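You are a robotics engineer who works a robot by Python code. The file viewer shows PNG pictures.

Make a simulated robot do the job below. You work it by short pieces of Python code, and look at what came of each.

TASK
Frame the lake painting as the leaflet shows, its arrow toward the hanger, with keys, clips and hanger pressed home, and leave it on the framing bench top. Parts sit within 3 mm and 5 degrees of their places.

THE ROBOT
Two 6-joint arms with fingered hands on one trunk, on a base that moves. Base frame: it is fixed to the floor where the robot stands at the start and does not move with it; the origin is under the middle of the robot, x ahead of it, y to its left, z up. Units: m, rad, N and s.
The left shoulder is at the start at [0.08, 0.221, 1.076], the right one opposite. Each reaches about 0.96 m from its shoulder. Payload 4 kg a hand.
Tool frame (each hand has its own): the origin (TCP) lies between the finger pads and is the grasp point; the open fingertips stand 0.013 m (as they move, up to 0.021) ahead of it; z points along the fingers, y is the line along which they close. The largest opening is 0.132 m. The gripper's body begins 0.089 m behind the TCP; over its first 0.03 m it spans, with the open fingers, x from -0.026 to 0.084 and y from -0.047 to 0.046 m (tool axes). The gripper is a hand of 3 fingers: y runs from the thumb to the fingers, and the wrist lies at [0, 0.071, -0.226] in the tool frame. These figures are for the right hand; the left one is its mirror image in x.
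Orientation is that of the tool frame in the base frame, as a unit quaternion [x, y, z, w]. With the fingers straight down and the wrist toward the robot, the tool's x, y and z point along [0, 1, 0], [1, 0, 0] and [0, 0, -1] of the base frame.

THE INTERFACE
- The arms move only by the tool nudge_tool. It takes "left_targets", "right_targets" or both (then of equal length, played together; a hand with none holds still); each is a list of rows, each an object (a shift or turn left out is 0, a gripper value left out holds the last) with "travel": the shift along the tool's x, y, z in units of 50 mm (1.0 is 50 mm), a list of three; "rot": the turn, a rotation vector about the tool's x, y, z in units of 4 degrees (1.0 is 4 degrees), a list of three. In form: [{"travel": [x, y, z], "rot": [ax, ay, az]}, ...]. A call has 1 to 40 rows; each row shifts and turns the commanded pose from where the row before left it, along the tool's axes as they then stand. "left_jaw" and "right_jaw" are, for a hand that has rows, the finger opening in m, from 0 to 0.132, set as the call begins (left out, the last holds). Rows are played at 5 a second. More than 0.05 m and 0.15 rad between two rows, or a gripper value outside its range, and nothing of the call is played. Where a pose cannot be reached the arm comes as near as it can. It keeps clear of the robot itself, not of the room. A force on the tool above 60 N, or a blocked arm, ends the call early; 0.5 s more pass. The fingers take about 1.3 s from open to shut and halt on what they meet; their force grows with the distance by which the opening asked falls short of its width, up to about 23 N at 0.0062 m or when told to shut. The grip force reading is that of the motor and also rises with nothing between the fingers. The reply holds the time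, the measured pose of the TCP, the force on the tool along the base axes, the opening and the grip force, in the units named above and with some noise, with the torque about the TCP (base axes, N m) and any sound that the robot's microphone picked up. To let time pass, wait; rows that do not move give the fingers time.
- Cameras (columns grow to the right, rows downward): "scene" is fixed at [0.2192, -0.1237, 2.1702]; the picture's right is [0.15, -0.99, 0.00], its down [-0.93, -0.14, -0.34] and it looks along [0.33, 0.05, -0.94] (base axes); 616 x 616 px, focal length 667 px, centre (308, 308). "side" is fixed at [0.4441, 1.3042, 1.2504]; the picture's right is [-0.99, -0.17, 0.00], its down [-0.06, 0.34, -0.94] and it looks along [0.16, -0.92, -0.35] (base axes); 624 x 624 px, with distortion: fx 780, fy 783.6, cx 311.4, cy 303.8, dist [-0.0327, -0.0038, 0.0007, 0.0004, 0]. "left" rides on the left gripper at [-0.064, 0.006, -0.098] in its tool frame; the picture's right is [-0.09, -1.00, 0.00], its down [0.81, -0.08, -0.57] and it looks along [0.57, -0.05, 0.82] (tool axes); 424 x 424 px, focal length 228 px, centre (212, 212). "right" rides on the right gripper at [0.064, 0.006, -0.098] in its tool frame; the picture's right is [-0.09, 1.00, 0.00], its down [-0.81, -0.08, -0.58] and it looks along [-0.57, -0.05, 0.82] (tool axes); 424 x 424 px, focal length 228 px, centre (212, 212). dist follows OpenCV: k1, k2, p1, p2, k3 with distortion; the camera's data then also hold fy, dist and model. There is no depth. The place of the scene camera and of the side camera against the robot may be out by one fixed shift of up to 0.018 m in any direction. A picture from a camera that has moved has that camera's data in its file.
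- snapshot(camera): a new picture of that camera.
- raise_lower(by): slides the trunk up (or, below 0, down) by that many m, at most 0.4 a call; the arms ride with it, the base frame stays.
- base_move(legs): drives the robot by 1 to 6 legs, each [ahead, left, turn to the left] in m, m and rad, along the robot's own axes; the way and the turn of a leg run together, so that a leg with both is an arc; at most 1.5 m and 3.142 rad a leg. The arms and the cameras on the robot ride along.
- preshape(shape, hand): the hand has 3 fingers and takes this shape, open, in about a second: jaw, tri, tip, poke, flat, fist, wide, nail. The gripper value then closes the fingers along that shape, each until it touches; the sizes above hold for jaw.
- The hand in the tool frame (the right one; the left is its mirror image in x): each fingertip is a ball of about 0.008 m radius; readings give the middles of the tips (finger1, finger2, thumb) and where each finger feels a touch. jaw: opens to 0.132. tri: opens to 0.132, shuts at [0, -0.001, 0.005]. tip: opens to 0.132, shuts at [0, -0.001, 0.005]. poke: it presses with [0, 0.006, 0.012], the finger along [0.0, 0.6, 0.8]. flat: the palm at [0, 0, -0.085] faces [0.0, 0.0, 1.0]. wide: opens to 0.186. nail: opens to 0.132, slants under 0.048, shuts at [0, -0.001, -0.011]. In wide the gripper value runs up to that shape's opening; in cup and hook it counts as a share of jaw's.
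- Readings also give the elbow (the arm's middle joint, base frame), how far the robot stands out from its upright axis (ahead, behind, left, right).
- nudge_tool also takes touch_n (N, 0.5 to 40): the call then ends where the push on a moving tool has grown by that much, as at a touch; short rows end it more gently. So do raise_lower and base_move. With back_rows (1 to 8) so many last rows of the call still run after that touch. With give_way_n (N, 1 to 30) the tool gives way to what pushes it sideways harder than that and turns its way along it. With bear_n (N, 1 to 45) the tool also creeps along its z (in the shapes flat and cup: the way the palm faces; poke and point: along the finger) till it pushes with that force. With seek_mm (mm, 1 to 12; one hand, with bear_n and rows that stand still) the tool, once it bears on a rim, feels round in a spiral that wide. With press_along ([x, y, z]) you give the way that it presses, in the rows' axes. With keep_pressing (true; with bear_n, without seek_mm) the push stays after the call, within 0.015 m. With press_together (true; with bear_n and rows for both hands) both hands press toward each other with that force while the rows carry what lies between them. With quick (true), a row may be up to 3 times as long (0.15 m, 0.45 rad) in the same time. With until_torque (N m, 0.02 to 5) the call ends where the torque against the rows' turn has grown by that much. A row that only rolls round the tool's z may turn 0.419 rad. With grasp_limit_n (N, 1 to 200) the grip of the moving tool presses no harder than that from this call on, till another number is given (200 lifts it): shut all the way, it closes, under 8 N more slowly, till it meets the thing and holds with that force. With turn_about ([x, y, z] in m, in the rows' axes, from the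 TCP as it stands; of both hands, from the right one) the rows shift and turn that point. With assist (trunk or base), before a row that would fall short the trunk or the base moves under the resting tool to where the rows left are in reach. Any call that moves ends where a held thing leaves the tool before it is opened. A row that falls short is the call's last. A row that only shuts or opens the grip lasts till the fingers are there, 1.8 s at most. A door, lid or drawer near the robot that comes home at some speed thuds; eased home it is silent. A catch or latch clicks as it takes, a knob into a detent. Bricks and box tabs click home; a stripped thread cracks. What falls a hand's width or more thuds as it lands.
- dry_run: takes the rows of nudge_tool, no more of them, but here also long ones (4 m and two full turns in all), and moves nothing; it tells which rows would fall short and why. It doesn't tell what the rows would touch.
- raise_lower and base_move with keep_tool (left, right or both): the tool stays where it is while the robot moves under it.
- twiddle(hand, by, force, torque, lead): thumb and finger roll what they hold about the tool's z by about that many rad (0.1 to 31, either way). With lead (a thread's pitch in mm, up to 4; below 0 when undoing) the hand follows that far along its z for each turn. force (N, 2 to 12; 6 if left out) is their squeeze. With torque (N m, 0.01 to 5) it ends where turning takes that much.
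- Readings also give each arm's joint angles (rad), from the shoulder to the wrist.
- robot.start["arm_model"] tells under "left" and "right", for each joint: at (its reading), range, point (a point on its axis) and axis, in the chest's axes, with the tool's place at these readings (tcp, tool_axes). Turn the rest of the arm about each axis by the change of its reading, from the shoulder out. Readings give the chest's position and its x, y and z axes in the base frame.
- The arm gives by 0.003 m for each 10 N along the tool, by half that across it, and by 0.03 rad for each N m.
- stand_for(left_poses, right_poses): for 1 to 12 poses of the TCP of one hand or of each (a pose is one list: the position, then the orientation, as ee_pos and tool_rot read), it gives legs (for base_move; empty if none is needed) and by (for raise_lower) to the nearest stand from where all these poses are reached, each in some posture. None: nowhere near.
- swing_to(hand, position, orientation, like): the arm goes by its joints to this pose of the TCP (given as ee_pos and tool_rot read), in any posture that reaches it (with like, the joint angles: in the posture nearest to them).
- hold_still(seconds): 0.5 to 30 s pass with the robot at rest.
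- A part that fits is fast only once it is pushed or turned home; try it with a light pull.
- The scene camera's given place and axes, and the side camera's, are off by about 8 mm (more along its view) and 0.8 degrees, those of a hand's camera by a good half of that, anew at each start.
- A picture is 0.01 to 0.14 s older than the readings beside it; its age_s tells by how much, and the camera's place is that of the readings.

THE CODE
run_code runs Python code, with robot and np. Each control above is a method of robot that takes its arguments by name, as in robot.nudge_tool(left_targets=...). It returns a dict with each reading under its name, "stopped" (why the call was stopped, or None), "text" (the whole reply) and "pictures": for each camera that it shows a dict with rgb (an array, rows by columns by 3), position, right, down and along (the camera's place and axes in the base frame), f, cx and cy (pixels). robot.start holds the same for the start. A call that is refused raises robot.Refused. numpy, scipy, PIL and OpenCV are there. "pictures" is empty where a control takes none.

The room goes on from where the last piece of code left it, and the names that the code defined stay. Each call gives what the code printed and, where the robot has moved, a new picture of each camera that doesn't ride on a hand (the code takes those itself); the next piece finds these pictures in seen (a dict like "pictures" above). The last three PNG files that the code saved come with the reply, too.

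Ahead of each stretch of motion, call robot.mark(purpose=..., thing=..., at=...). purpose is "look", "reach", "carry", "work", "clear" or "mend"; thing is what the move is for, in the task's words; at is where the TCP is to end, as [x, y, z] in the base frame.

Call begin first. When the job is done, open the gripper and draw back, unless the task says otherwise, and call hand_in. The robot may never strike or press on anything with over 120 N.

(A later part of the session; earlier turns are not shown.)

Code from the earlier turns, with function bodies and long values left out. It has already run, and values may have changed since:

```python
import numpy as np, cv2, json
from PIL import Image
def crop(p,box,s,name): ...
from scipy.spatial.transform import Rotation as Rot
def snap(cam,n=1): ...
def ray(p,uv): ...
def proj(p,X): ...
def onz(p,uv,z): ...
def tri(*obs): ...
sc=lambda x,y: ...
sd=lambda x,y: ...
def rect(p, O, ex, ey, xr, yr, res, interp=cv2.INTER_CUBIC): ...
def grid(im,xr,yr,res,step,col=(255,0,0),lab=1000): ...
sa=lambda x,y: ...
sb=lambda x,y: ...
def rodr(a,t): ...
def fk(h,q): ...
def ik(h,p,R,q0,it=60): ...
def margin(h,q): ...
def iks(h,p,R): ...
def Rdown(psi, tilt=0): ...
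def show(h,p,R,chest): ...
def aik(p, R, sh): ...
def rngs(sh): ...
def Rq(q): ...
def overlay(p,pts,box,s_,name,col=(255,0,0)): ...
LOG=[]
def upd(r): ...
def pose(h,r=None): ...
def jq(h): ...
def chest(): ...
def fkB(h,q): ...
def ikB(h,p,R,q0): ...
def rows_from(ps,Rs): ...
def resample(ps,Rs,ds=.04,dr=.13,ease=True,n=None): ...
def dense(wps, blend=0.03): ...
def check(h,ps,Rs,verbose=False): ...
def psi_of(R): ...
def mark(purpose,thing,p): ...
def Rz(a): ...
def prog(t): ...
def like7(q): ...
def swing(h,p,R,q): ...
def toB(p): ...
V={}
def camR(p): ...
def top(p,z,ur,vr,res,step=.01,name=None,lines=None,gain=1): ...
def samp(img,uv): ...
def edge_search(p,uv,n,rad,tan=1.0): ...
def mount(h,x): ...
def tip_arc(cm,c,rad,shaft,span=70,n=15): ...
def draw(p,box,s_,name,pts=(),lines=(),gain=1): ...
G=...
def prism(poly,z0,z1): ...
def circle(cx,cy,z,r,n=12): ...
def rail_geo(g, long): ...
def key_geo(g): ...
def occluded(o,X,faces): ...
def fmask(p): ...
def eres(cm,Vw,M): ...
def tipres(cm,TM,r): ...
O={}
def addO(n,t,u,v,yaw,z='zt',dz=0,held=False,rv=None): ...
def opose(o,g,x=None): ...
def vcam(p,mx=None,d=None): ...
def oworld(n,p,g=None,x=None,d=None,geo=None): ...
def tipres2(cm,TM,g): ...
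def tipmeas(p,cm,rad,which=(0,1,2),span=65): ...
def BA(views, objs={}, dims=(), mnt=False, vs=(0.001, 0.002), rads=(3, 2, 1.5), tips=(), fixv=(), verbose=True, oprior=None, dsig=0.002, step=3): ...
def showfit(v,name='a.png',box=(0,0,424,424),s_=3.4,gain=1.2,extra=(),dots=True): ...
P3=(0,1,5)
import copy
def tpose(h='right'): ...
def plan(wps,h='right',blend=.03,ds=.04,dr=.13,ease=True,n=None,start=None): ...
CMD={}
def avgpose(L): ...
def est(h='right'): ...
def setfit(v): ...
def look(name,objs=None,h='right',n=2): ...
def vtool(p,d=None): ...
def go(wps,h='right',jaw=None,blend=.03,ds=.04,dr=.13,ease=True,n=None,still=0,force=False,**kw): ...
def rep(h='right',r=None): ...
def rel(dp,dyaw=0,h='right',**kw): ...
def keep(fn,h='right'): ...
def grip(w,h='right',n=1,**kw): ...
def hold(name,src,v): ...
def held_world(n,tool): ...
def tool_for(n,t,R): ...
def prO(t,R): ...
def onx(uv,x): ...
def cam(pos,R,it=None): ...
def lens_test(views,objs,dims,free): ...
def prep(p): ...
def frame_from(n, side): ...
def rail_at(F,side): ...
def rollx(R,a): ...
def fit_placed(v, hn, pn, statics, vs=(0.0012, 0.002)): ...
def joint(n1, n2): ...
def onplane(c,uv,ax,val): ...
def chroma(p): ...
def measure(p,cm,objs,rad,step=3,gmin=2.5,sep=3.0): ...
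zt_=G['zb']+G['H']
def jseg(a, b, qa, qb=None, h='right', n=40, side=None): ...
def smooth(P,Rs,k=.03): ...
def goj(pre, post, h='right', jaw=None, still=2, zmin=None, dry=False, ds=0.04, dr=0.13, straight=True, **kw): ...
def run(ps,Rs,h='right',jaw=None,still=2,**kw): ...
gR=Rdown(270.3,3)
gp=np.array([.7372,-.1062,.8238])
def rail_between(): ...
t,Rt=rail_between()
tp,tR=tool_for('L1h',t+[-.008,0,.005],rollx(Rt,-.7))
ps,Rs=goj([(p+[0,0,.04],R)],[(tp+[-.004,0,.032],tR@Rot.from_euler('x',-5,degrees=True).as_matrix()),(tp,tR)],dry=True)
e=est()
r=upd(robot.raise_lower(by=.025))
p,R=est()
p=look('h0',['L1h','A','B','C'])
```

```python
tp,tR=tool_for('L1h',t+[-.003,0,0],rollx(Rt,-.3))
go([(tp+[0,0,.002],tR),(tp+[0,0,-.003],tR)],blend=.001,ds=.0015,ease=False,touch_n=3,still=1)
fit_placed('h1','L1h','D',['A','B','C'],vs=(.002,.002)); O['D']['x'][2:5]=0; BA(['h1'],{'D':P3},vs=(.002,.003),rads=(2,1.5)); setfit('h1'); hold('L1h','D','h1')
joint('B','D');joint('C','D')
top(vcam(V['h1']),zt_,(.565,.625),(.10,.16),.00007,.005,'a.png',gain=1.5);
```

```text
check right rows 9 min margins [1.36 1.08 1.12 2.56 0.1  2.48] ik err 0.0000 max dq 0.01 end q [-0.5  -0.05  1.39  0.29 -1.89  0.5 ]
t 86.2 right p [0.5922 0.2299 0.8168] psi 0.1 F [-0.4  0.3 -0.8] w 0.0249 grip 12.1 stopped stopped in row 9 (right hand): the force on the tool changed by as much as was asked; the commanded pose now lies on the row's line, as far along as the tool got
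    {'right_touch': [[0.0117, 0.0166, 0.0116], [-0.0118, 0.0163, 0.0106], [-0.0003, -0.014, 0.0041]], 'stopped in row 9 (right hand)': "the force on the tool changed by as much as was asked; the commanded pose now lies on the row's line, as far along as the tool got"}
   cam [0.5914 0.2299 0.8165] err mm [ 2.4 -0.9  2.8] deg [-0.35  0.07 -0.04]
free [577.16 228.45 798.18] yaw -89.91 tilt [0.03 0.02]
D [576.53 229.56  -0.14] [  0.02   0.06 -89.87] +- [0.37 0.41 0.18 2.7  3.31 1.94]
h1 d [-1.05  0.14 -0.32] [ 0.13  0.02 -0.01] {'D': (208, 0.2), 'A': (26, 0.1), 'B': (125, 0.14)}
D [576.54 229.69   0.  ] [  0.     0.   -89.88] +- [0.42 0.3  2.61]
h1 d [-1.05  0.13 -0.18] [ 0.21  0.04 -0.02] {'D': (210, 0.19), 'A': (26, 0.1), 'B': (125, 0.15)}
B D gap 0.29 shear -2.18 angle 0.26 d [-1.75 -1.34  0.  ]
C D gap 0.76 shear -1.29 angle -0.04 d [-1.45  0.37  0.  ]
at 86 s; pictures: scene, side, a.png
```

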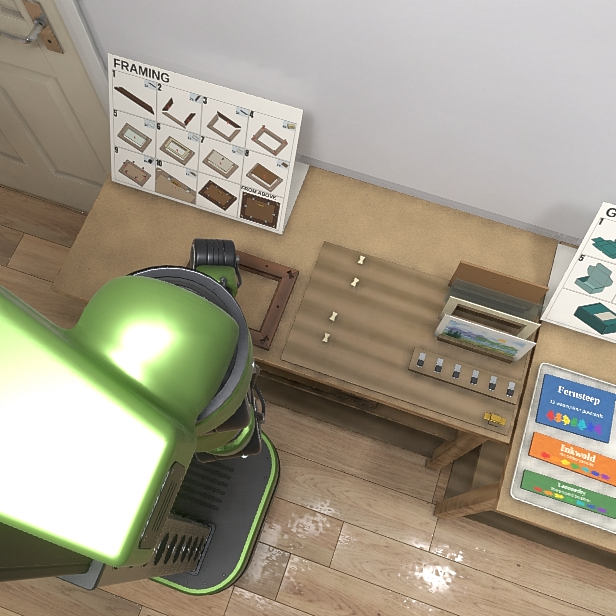

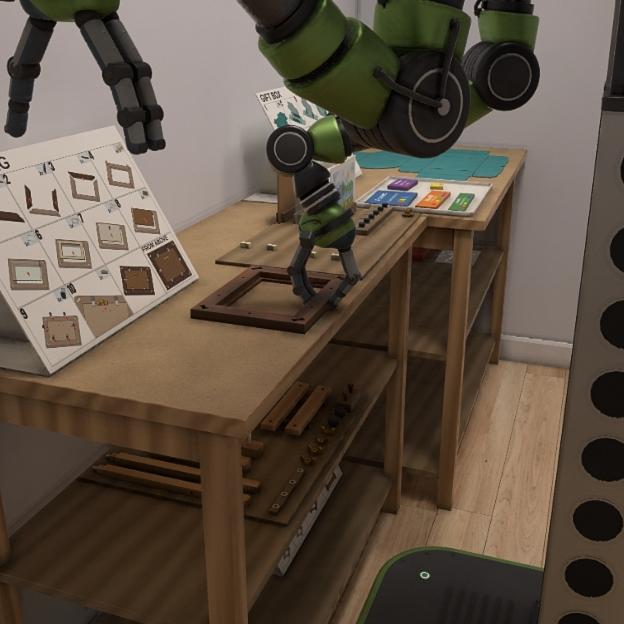

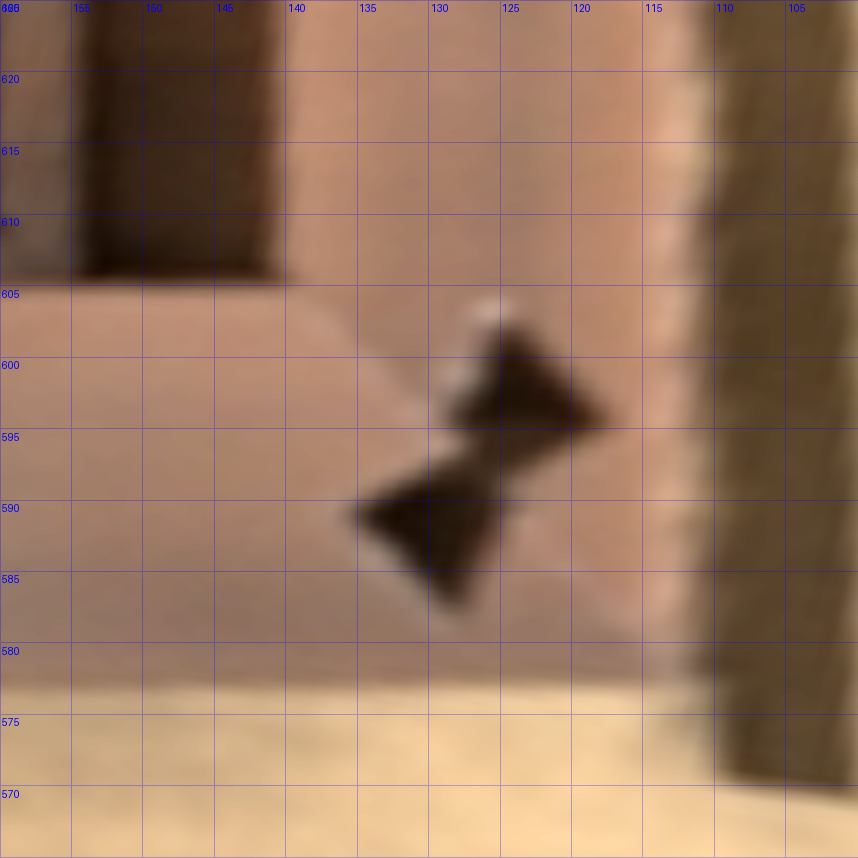

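```python
mark('work','last long rail',est()[0]+[.002,0,0])
rel([.0021,.0004,0],dyaw=.05,ds=.001,ease=False,still=2)
O['D']['x'][0]+=.002; O['B']['x'][0]+=.0003
p=look('h2',['A','B','D']); BA(['h2'],{'D':P3,'B':P3},vs=(.001,.002),rads=(3,2,1.5),oprior={'B':[.0005,.0005,1,1,1,.005]}); setfit('h2')
joint('B','D');joint('C','D');joint('A','B')
top(vcam(V['h2']),zt_,(.565,.625),(.10,.16),.00007,.005,'a.png',gain=1.5);
crop(snap('side',3),(185,255,365,340),8,'b.png')
```

```text
check right rows 3 min margins [1.38 1.1  1.17 2.57 0.1  2.5 ] ik err 0.0000 max dq 0.01 end q [-0.49 -0.04  1.39  0.29 -1.9   0.5 ]
t 87.2 right p [0.5931 0.2328 0.8176] psi 0.1 F [ 0.  -0.2 -0.7] w 0.0249 grip 12.2 stopped None
    {'right_touch': [[0.0122, 0.0174, 0.0111], [-0.0105, 0.0164, 0.0118], [0.0002, -0.0142, 0.004]]}
   cam [0.5926 0.2316 0.8162] err mm [-0.1  1.1 -0.2] deg [-0.24  0.    0.  ]
D [578.19 230.55   0.  ] [  0.     0.   -89.81] +- [0.35 0.54 1.98]
B [672.82 111.67   0.  ] [ 0.    0.   -0.12] +- [0.39 0.45 3.79]
h2 d [-0.52 -0.    0.03] [0.09 0.05 0.01] {'A': (31, 0.12), 'B': (126, 0.11), 'D': (206, 0.18)}
B D gap -0.13 shear -0.47 angle 0.31 d [-0.24 -0.43  0.  ]
C D gap -0.93 shear -0.83 angle 0.03 d [0.07 1.24 0.  ]
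A B gap -0.28 shear 0.34 angle -0.27 d [-0.05  0.44  0.  ]
at 87 s; pictures: scene, side, a.png, b.png
```

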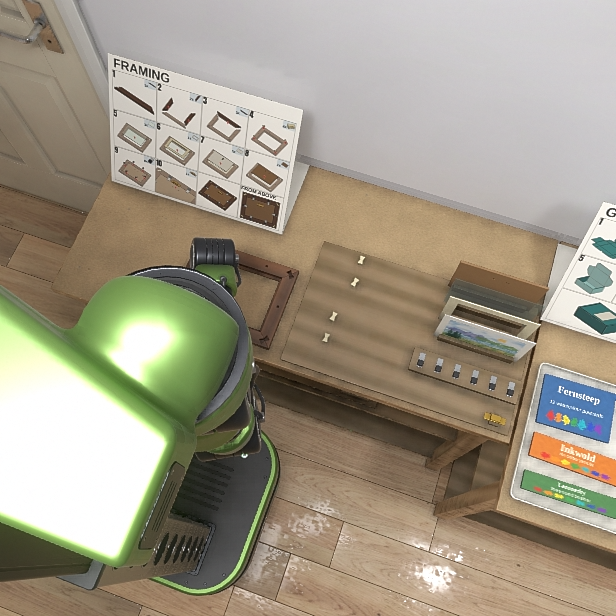

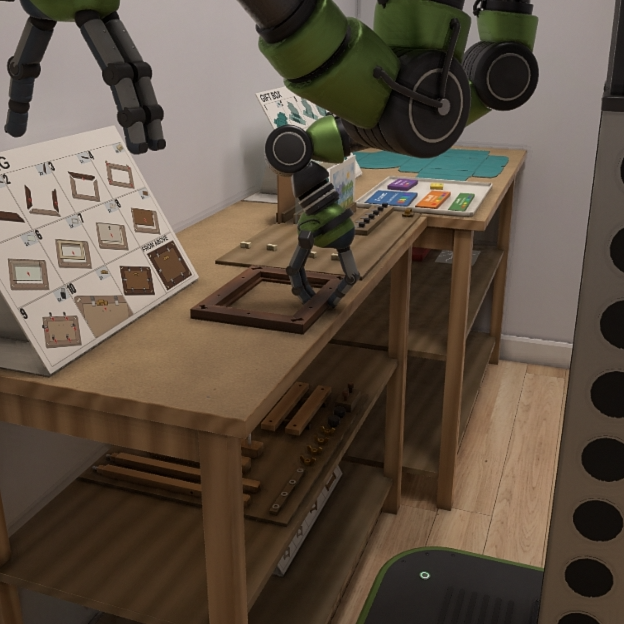

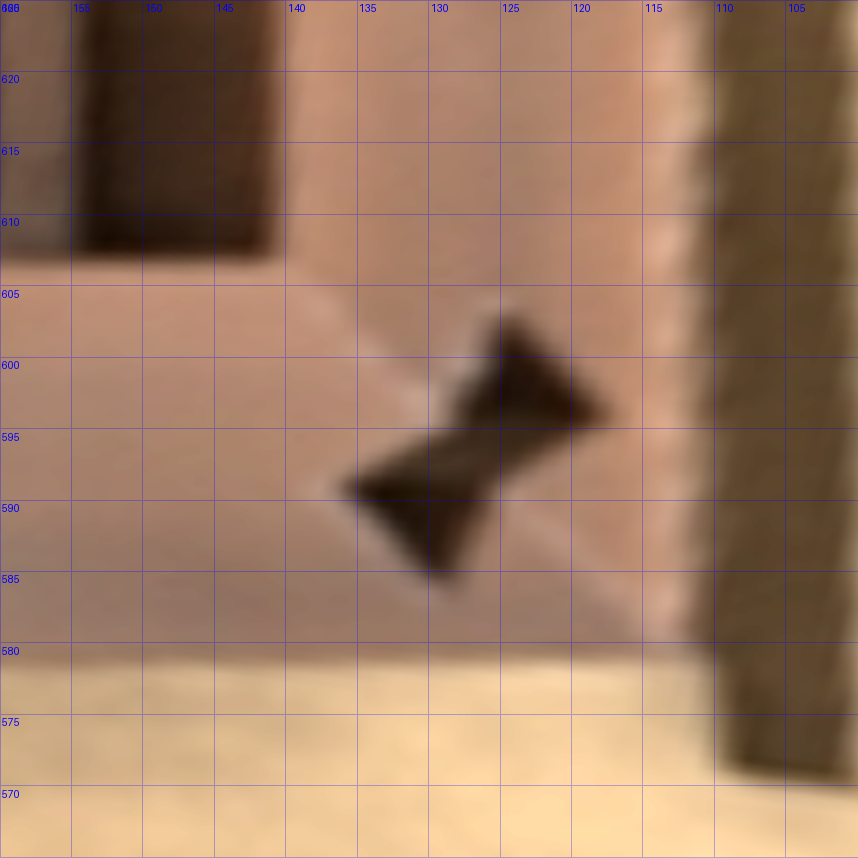

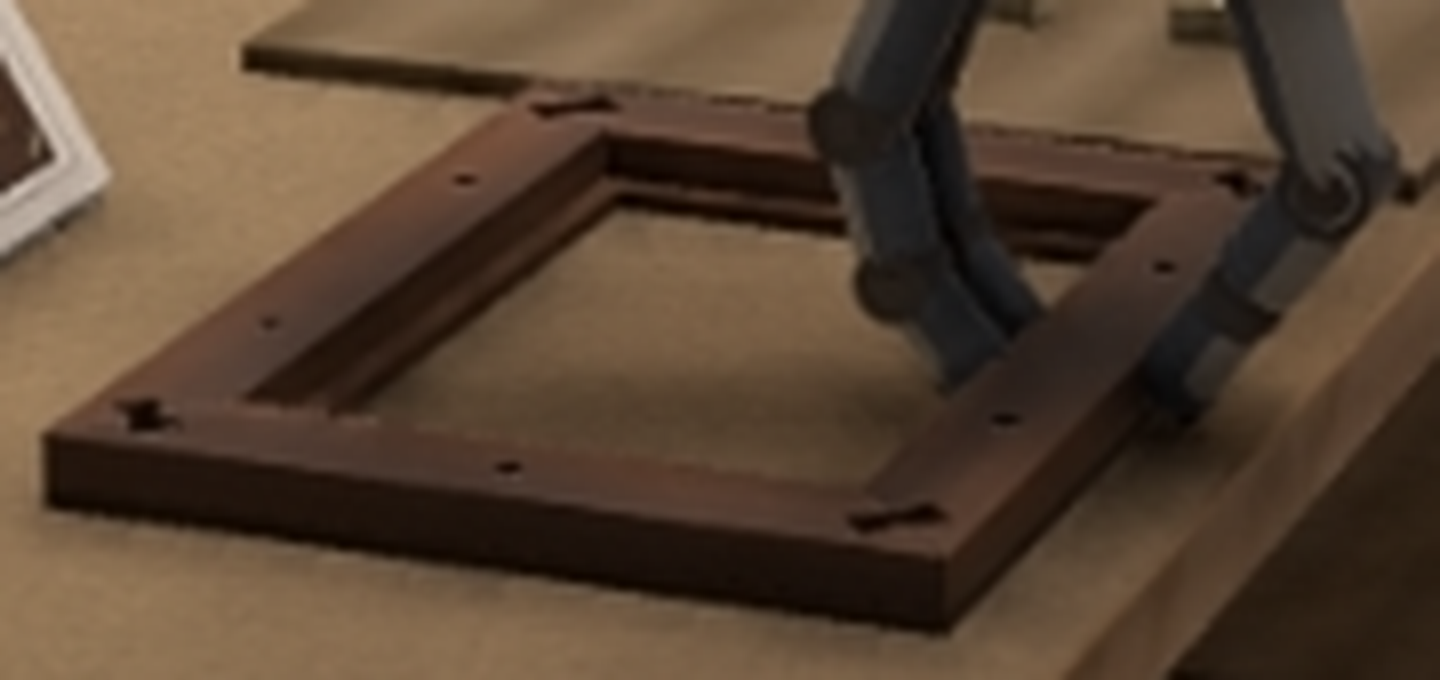

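```python
rel([.0011,0,0],ds=.001,ease=False,still=2)
for n in 'DB': O[n]['x'][0]+=.001
O['A']['x'][0]+=.001
p=look('h3',['A','B','D'],n=3); BA(['h3'],{'D':P3,'B':P3},vs=(.001,.002),rads=(3,2,1.5),oprior={'B':[.0005,.0005,1,1,1,.005]}); setfit('h3')
joint('B','D');joint('A','B')
top(vcam(V['h3']),zt_,(.565,.625),(.10,.16),.00007,.005,'a.png',gain=1.5);
```

```text
check right rows 2 min margins [1.38 1.11 1.17 2.57 0.1  2.5 ] ik err 0.0000 max dq 0.01 end q [-0.49 -0.04  1.39  0.29 -1.9   0.5 ]
t 88.1 right p [0.5951 0.2313 0.8168] psi 0.1 F [-0.5 -0.2 -0.8] w 0.0249 grip 12.2 stopped None
    {'right_touch': [[0.0116, 0.0166, 0.0106], [-0.0113, 0.0177, 0.0102], [-0.0005, -0.0135, 0.0043]]}
   cam [0.5941 0.2324 0.8175] err mm [0.8 1.3 1. ] deg [-0.28 -0.12 -0.04]
D [580.14 230.53   0.  ] [  0.     0.   -89.87] +- [0.35 0.54 1.99]
B [673.73 111.72   0.  ] [0.  0.  0.1] +- [0.4  0.45 3.76]
h3 d [ 0.37 -0.2  -0.18] [ 0.02 -0.09 -0.01] {'A': (35, 0.11), 'B': (126, 0.13), 'D': (209, 0.17)}
B D gap -0.67 shear 0.37 angle 0.04 d [ 0.73 -0.21  0.  ]
A B gap -0.42 shear 0.69 angle -0.06 d [-0.19  0.79  0.  ]
at 88 s; pictures: scene, side, a.png
```

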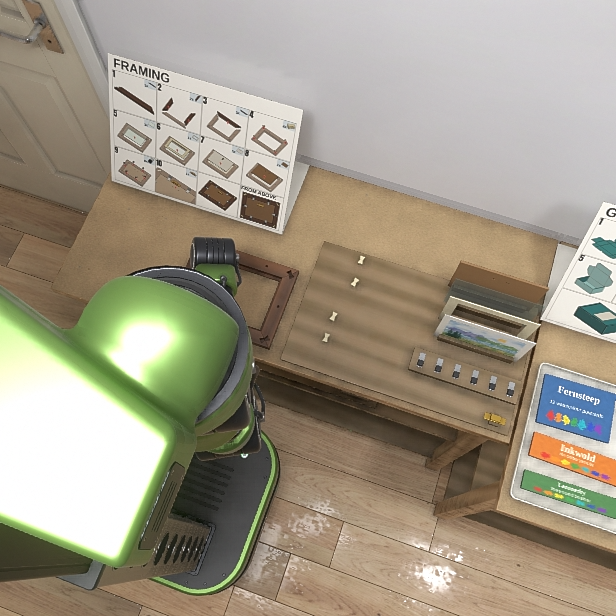

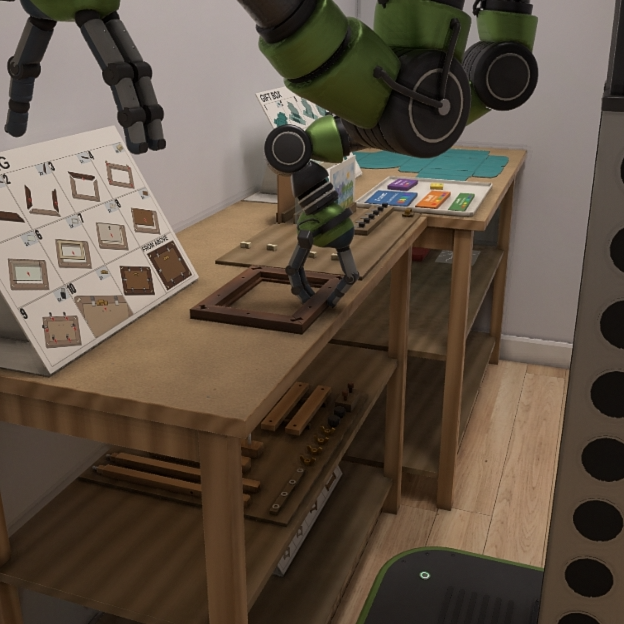

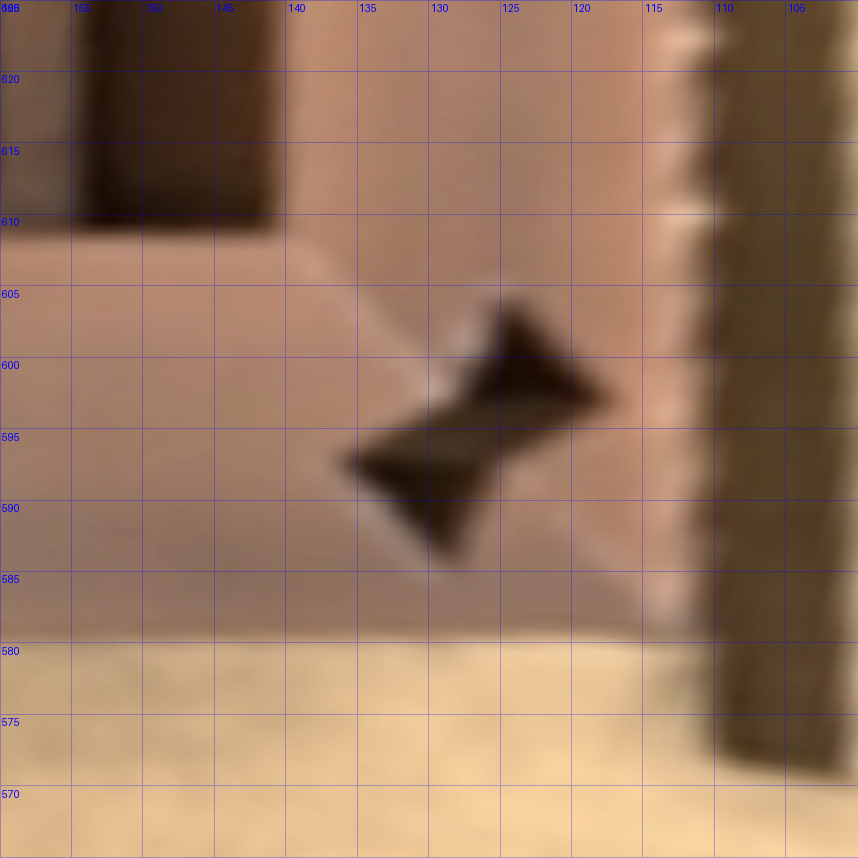

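```python
mark('clear','last long rail',est()[0]+[0,0,.03])
rel([0,0,.0004],jaw=.038,still=2)
p=look('h4',['A','B','D'],n=3); BA(['h4'],{'D':P3,'B':P3},vs=(.001,.002),rads=(3,2,1.5),oprior={'B':[.0005,.0005,1,1,1,.005]}); setfit('h4'); joint('B','D')
O['C']['x'][:2]+=[.0014,.0006]
p,R=est(); tp=np.array([.64,.215,.915]); tR=Rdown(-10,14)
mark('reach','first key',[.641,.007,.83])
goj([(p+[0,0,.022],R)],[(tp,tR)],still=1)
r=keep(lambda:robot.preshape(shape='nail',hand='right')); rep(); print(r['right_fingertips'])
p=look('i0',['A','B','C','D'],n=3); BA(['i0'],vs=(.002,.003),rads=(6,4,3,2)); showfit('i0','a.png');
```

```text
check right rows 1 min margins [1.38 1.11 1.17 2.57 0.1  2.5 ] ik err 0.0000 max dq 0.01 end q [-0.49 -0.04  1.39  0.29 -1.9   0.5 ]
t 89.7 right p [0.5952 0.2314 0.817 ] psi 0.1 F [-0.2 -0.3  0.4] w 0.0375 grip 0.0 stopped None
   cam [0.5941 0.2324 0.8177] err mm [-0.   1.1  0.7] deg [-0.2   0.01  0.01]
D [579.81 231.45   0.  ] [  0.     0.   -90.02] +- [0.35 0.54 1.99]
B [673.48 111.68   0.  ] [0.   0.   0.19] +- [0.4  0.45 3.69]
h4 d [-0.63  0.17  0.09] [ 0.14  0.03 -0.  ] {'A': (19, 0.06), 'B': (138, 0.1), 'D': (245, 0.15)}
B D gap 0.31 shear 0.89 angle -0.21 d [0.41 0.85 0.  ]
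check right rows 5 min margins [ 1.37  1.05  0.81  2.57 -0.02  2.32] ik err 0.0000 max dq 0.10 end q [-0.43 -0.1   1.76  0.28 -2.03  0.68]
   z [0.839 0.847 0.854 0.862 0.869 0.877 0.885 0.893 0.901 0.909] tilt [ 4.  5.  6.  7.  8.  9. 10. 11. 12. 13.]
Traceback (most recent call last):
  File "code63", line 8, in <module>
    goj([(p+[0,0,.022],R)],[(tp,tR)],still=1)
    ~~~^^^^^^^^^^^^^^^^^^^^^^^^^^^^^^^^^^^^^^
  File "code56", line 23, in goj
    if m<0 or e>.002 or (zmin and min(x[2] for x in P2)<zmin): raise RuntimeError('bad path')
                                                               ^^^^^^^^^^^^^^^^^^^^^^^^^^^^^^
RuntimeError: bad path
at 90 s; pictures: scene, side
```

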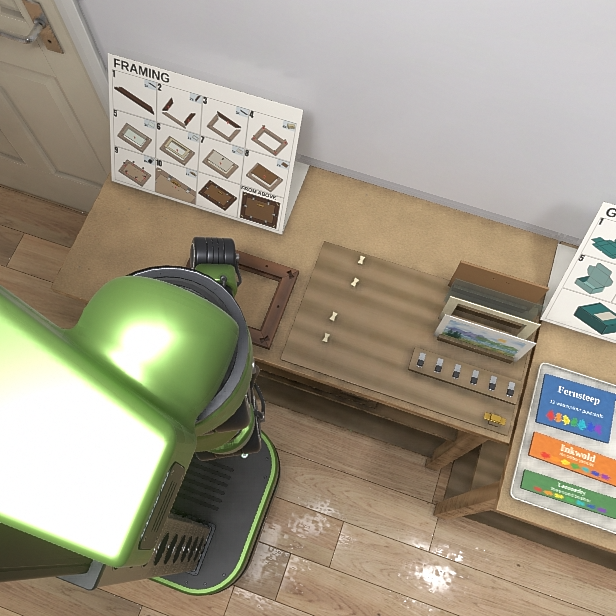

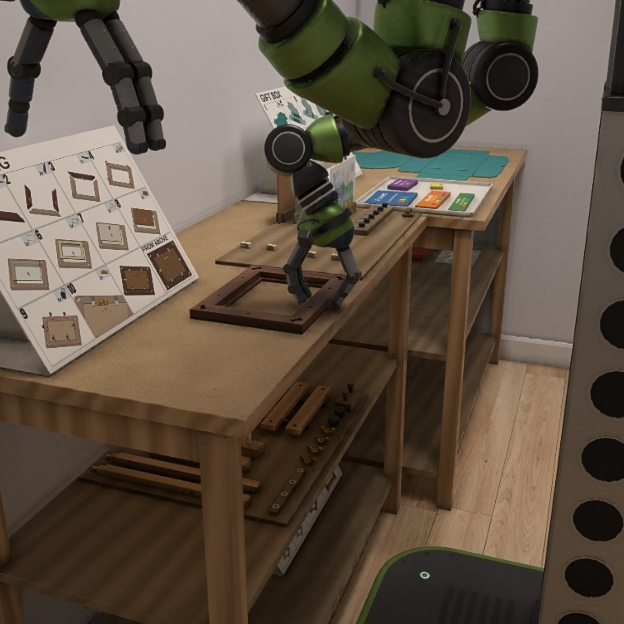

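```python
p,R=est(); tp=np.array([.66,.225,.92]); tR=Rdown(-8,21)
goj([(p+[0,0,.022],R)],[(tp,tR)],still=1)
r=keep(lambda:robot.preshape(shape='nail',hand='right')); rep(); print(r['right_fingertips'])
p=look('i0',['A','B','C','D'],n=3); BA(['i0'],vs=(.002,.003),rads=(6,4,3,2)); showfit('i0','a.png');
```

```text
check right rows 5 min margins [1.37 1.05 0.79 2.57 0.05 2.34] ik err 0.0000 max dq 0.11 end q [-0.48 -0.1   1.78  0.2  -1.94  0.66]
   z [0.839 0.847 0.854 0.862 0.87  0.878 0.886 0.895 0.904 0.913] tilt [ 4.  6.  8. 10. 11. 13. 15. 16. 18. 20.]
t 91.2 right p [0.6608 0.2252 0.921 ] psi -7.9 F [ 0.   0.  -0.2] w 0.0375 grip 0.1 stopped None
   cam [0.6593 0.2256 0.9196] err mm [-0.7  0.6 -0.4] deg [0.13 0.27 0.25]
t 92.1 right p [0.6608 0.2251 0.9208] psi -7.7 F [ 0.5 -0.4  0.4] w 0.132 grip 0.0 stopped None
[[0.012, 0.0734, 0.0055], [-0.0122, 0.0728, 0.0063], [-0.0008, -0.0742, 0.0048]]
i0 d [ 0.7  -0.4   0.34] [-0.01 -0.05  0.21] {'A': (203, 0.11), 'B': (161, 0.14), 'C': (14, 1.09), 'D': (113, 0.23)}
at 92 s; pictures: scene, side, a.png
```

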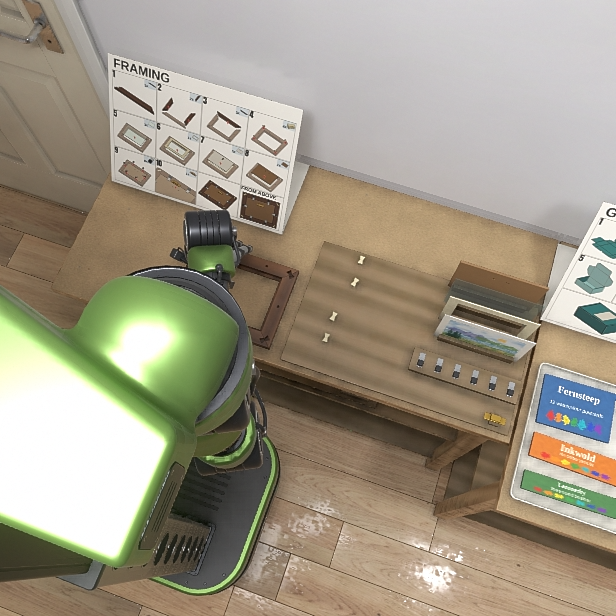

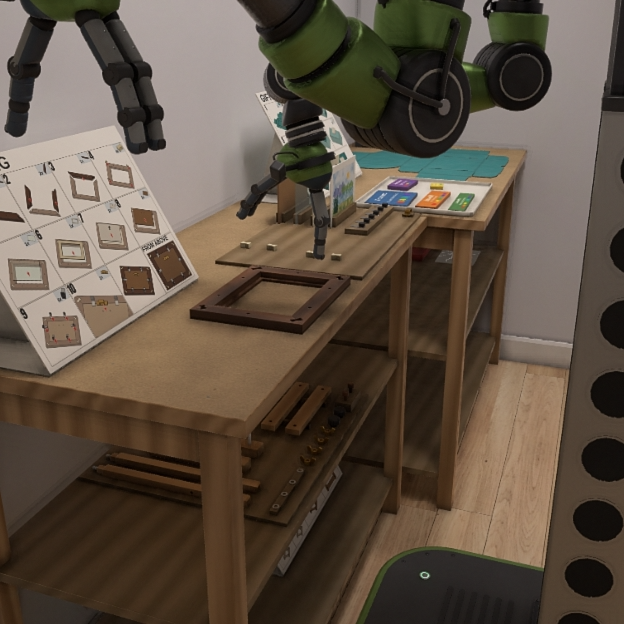

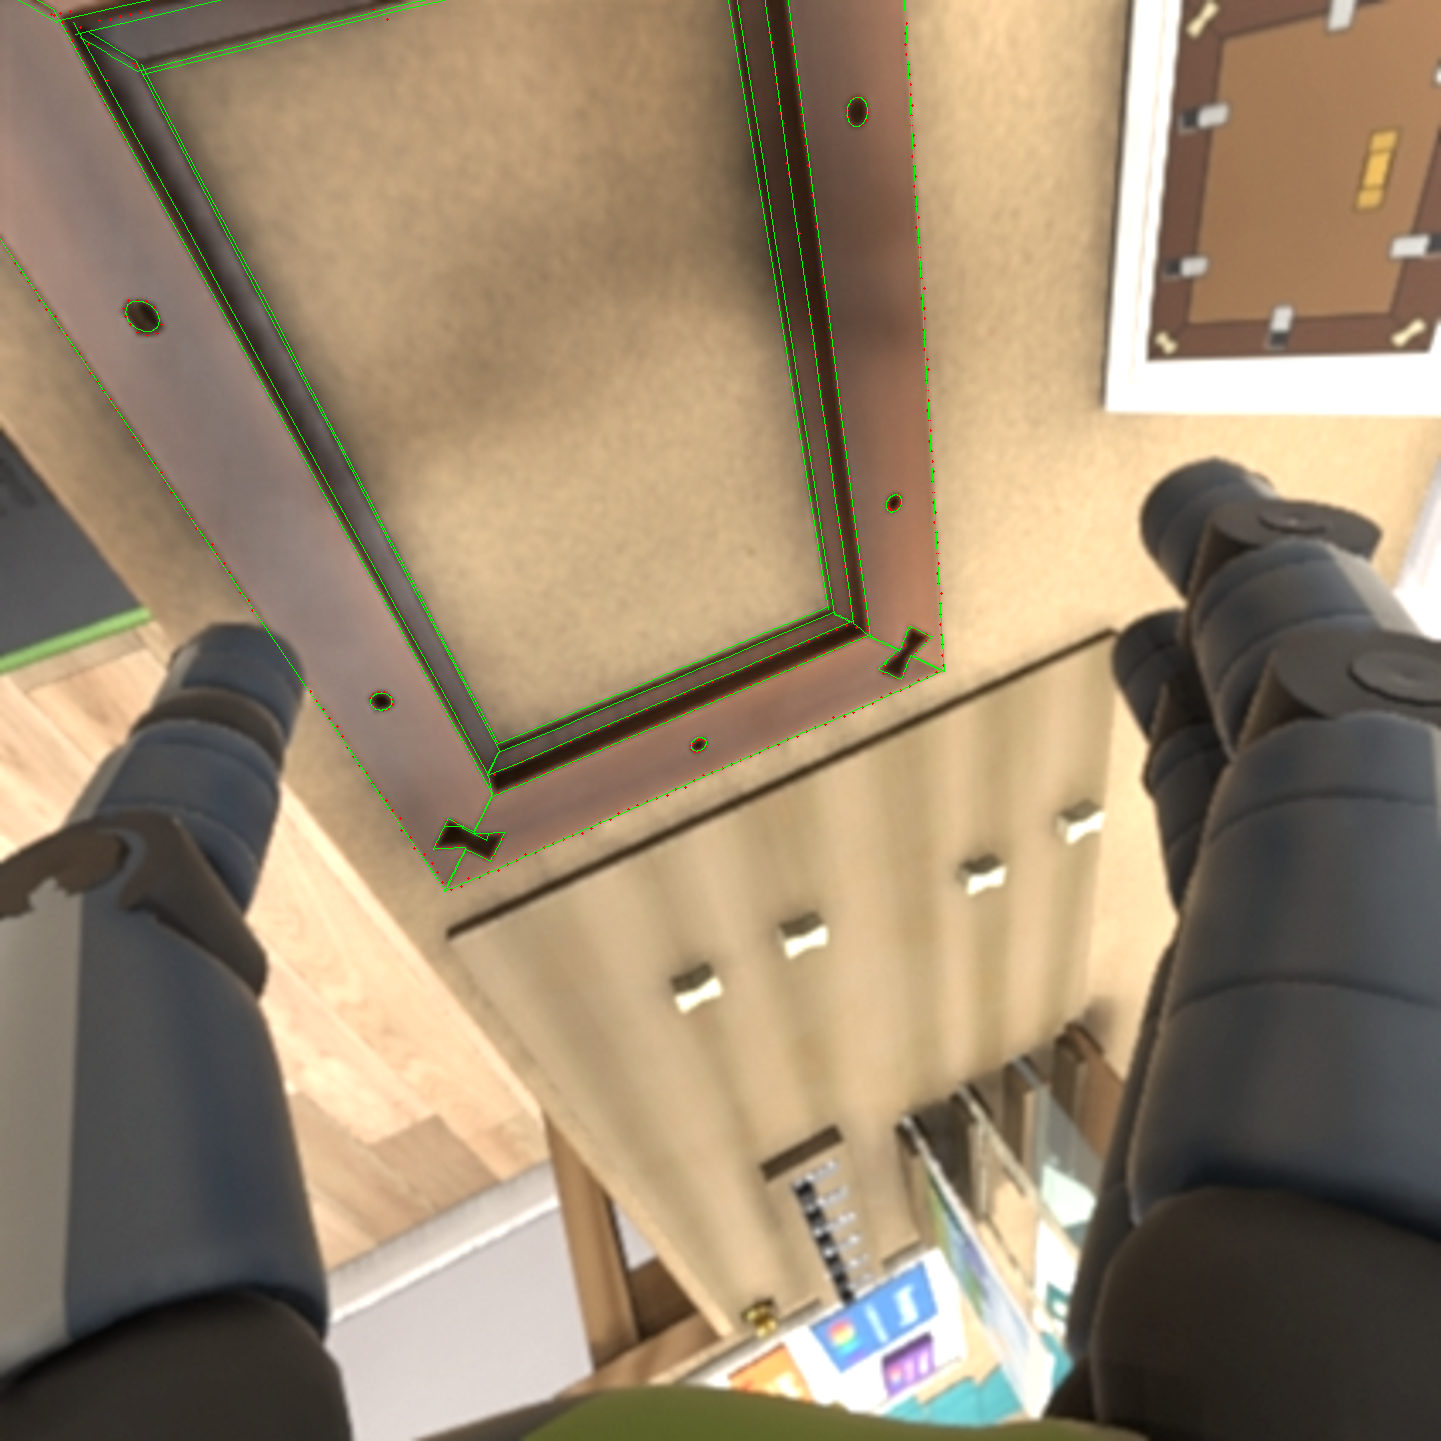

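```python
BA(['i0','h4'],{n:P3 for n in 'ABCD'},vs=(.001,.002),rads=(3,2,1.5),oprior={n:[.001,.001,1,1,1,.004] for n in 'ABCD'}); setfit('i0')
for a,b in ('AB','BD','AC','CD'): joint(a,b)
c=vcam(V['i0'])
im=np.hstack([top(c,zt_,(.57,.62),(.10,.15),.00008,.005,gain=1.3),top(c,zt_,(.725,.775),(.10,.15),.00008,.005,gain=1.3)]); Image.fromarray(im).save('a.png')
showfit('i0','b.png',(0,0,140,60),9);
```

```text
A [767.64 230.06   0.  ] [ 0.    0.   90.02] +- [0.48 0.46 1.9 ]
B [673.19 111.43   0.  ] [0.   0.   0.11] +- [0.49 0.45 2.14]
C [673.19 350.25   0.  ] [   0.      0.   -179.85] +- [1.   0.49 3.8 ]
D [579.88 231.41   0.  ] [  0.     0.   -90.03] +- [0.46 0.44 1.35]
i0 d [ 0.82 -0.32  0.42] [-0.05  0.02  0.09] {'A': (204, 0.1), 'B': (160, 0.14), 'C': (8, 0.06), 'D': (115, 0.21)}
h4 d [-0.56 -0.04  0.06] [ 0.14  0.04 -0.02] {'A': (16, 0.12), 'B': (138, 0.1), 'D': (243, 0.15)}
A B gap -0.19 shear 0.81 angle 0.09 d [-0.44  0.7   0.  ]
B D gap 0.15 shear 1.17 angle -0.13 d [0.72 0.93 0.  ]
A C gap 1.08 shear -0.63 angle 0.14 d [-0.32  1.21  0.  ]
C D gap -0.93 shear 0.15 angle -0.18 d [0.76 0.55 0.  ]
at 92 s; pictures: a.png, b.png
```

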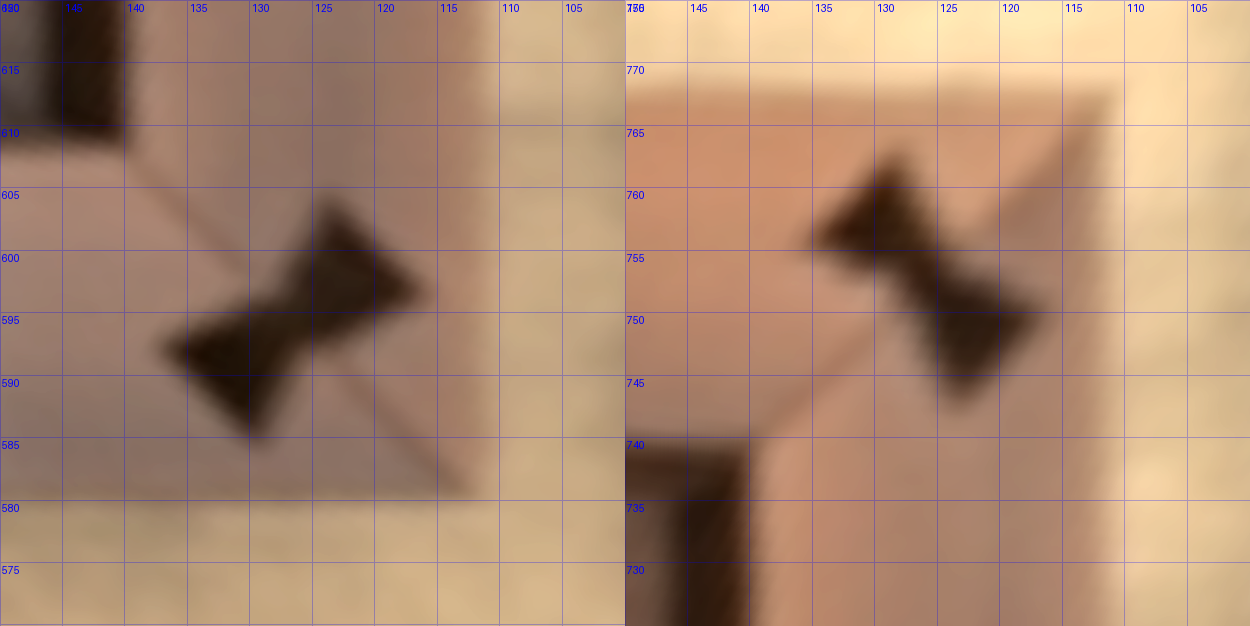

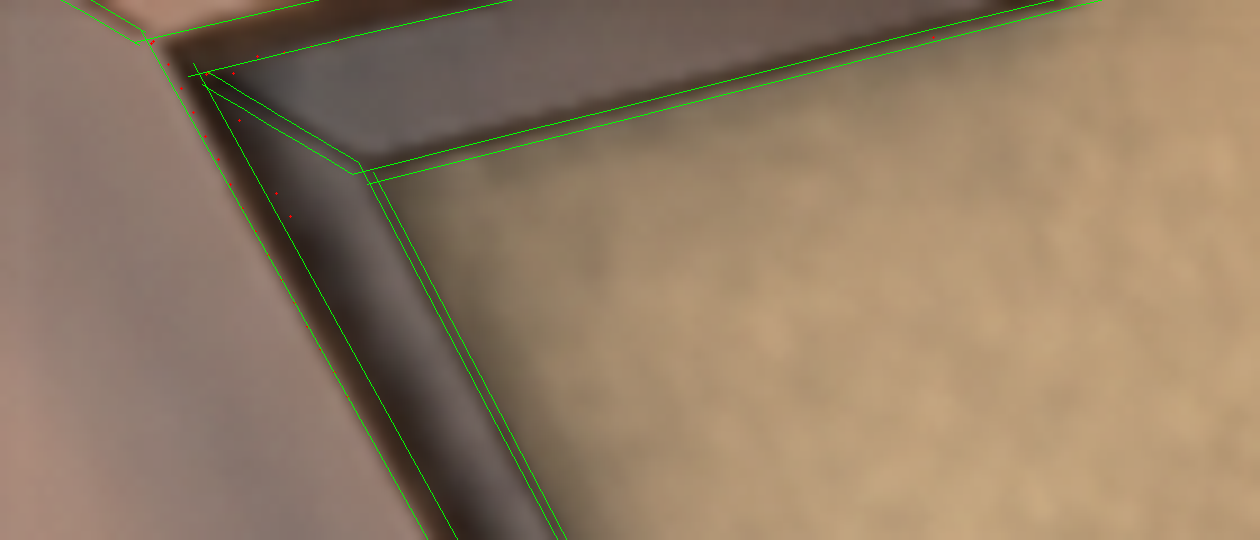

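```python
t,R=opose(O['K4t'],G); kp=t+[0,0,G['kh']]; kR=Rdown(270+np.degrees(O['K4t']['x'][5]))
mark('reach','first key',kp+[0,0,.003])
goj([],[(kp+[0,0,.045],kR),(kp+[0,0,.025],kR)],jaw=.018,still=2)
p=look('j0',['K4t','K3t','B','D'],n=3); print(p['tips']); BA(['j0'],vs=(.002,.002),rads=(6,4,3,2,1.5)); setfit('j0'); showfit('j0','a.png'); crop(p,(130,110,300,250),8,'b.png')
crop(snap('side',3),(280,170,400,290),9,'c.png')
```

```text
check right rows 14 min margins [1.39 1.03 0.79 2.22 0.06 1.83] ik err 0.0000 max dq 0.08 end q [ 0.41 -0.11  1.52  0.64 -1.7   1.16]
   z [0.92  0.913 0.906 0.899 0.892 0.886 0.88  0.875 0.87  0.865] tilt [21. 19. 18. 16. 14. 12.  9.  7.  5.  2.]
t 95.5 right p [0.6418 0.0073 0.8423] psi -90.7 F [ 0.2 -0.1 -0.4] w 0.0176 grip 0.1 stopped None
   cam [0.6407 0.0082 0.8412] err mm [-0.2  1.4 -0.9] deg [-0.26 -0.03 -0.11]
[[ 0.0121  0.0164 -0.0098]
 [-0.0115  0.0169 -0.0096]
 [ 0.0007 -0.017  -0.0118]]
j0 d [-0.04  0.45 -2.64] [-0.22  0.06  0.21] {'K4t': (30, 0.49), 'K3t': (46, 0.26), 'B': (80, 0.2), 'D': (19, 0.11)}
at 96 s; pictures: scene, side, a.png, b.png, c.png
```

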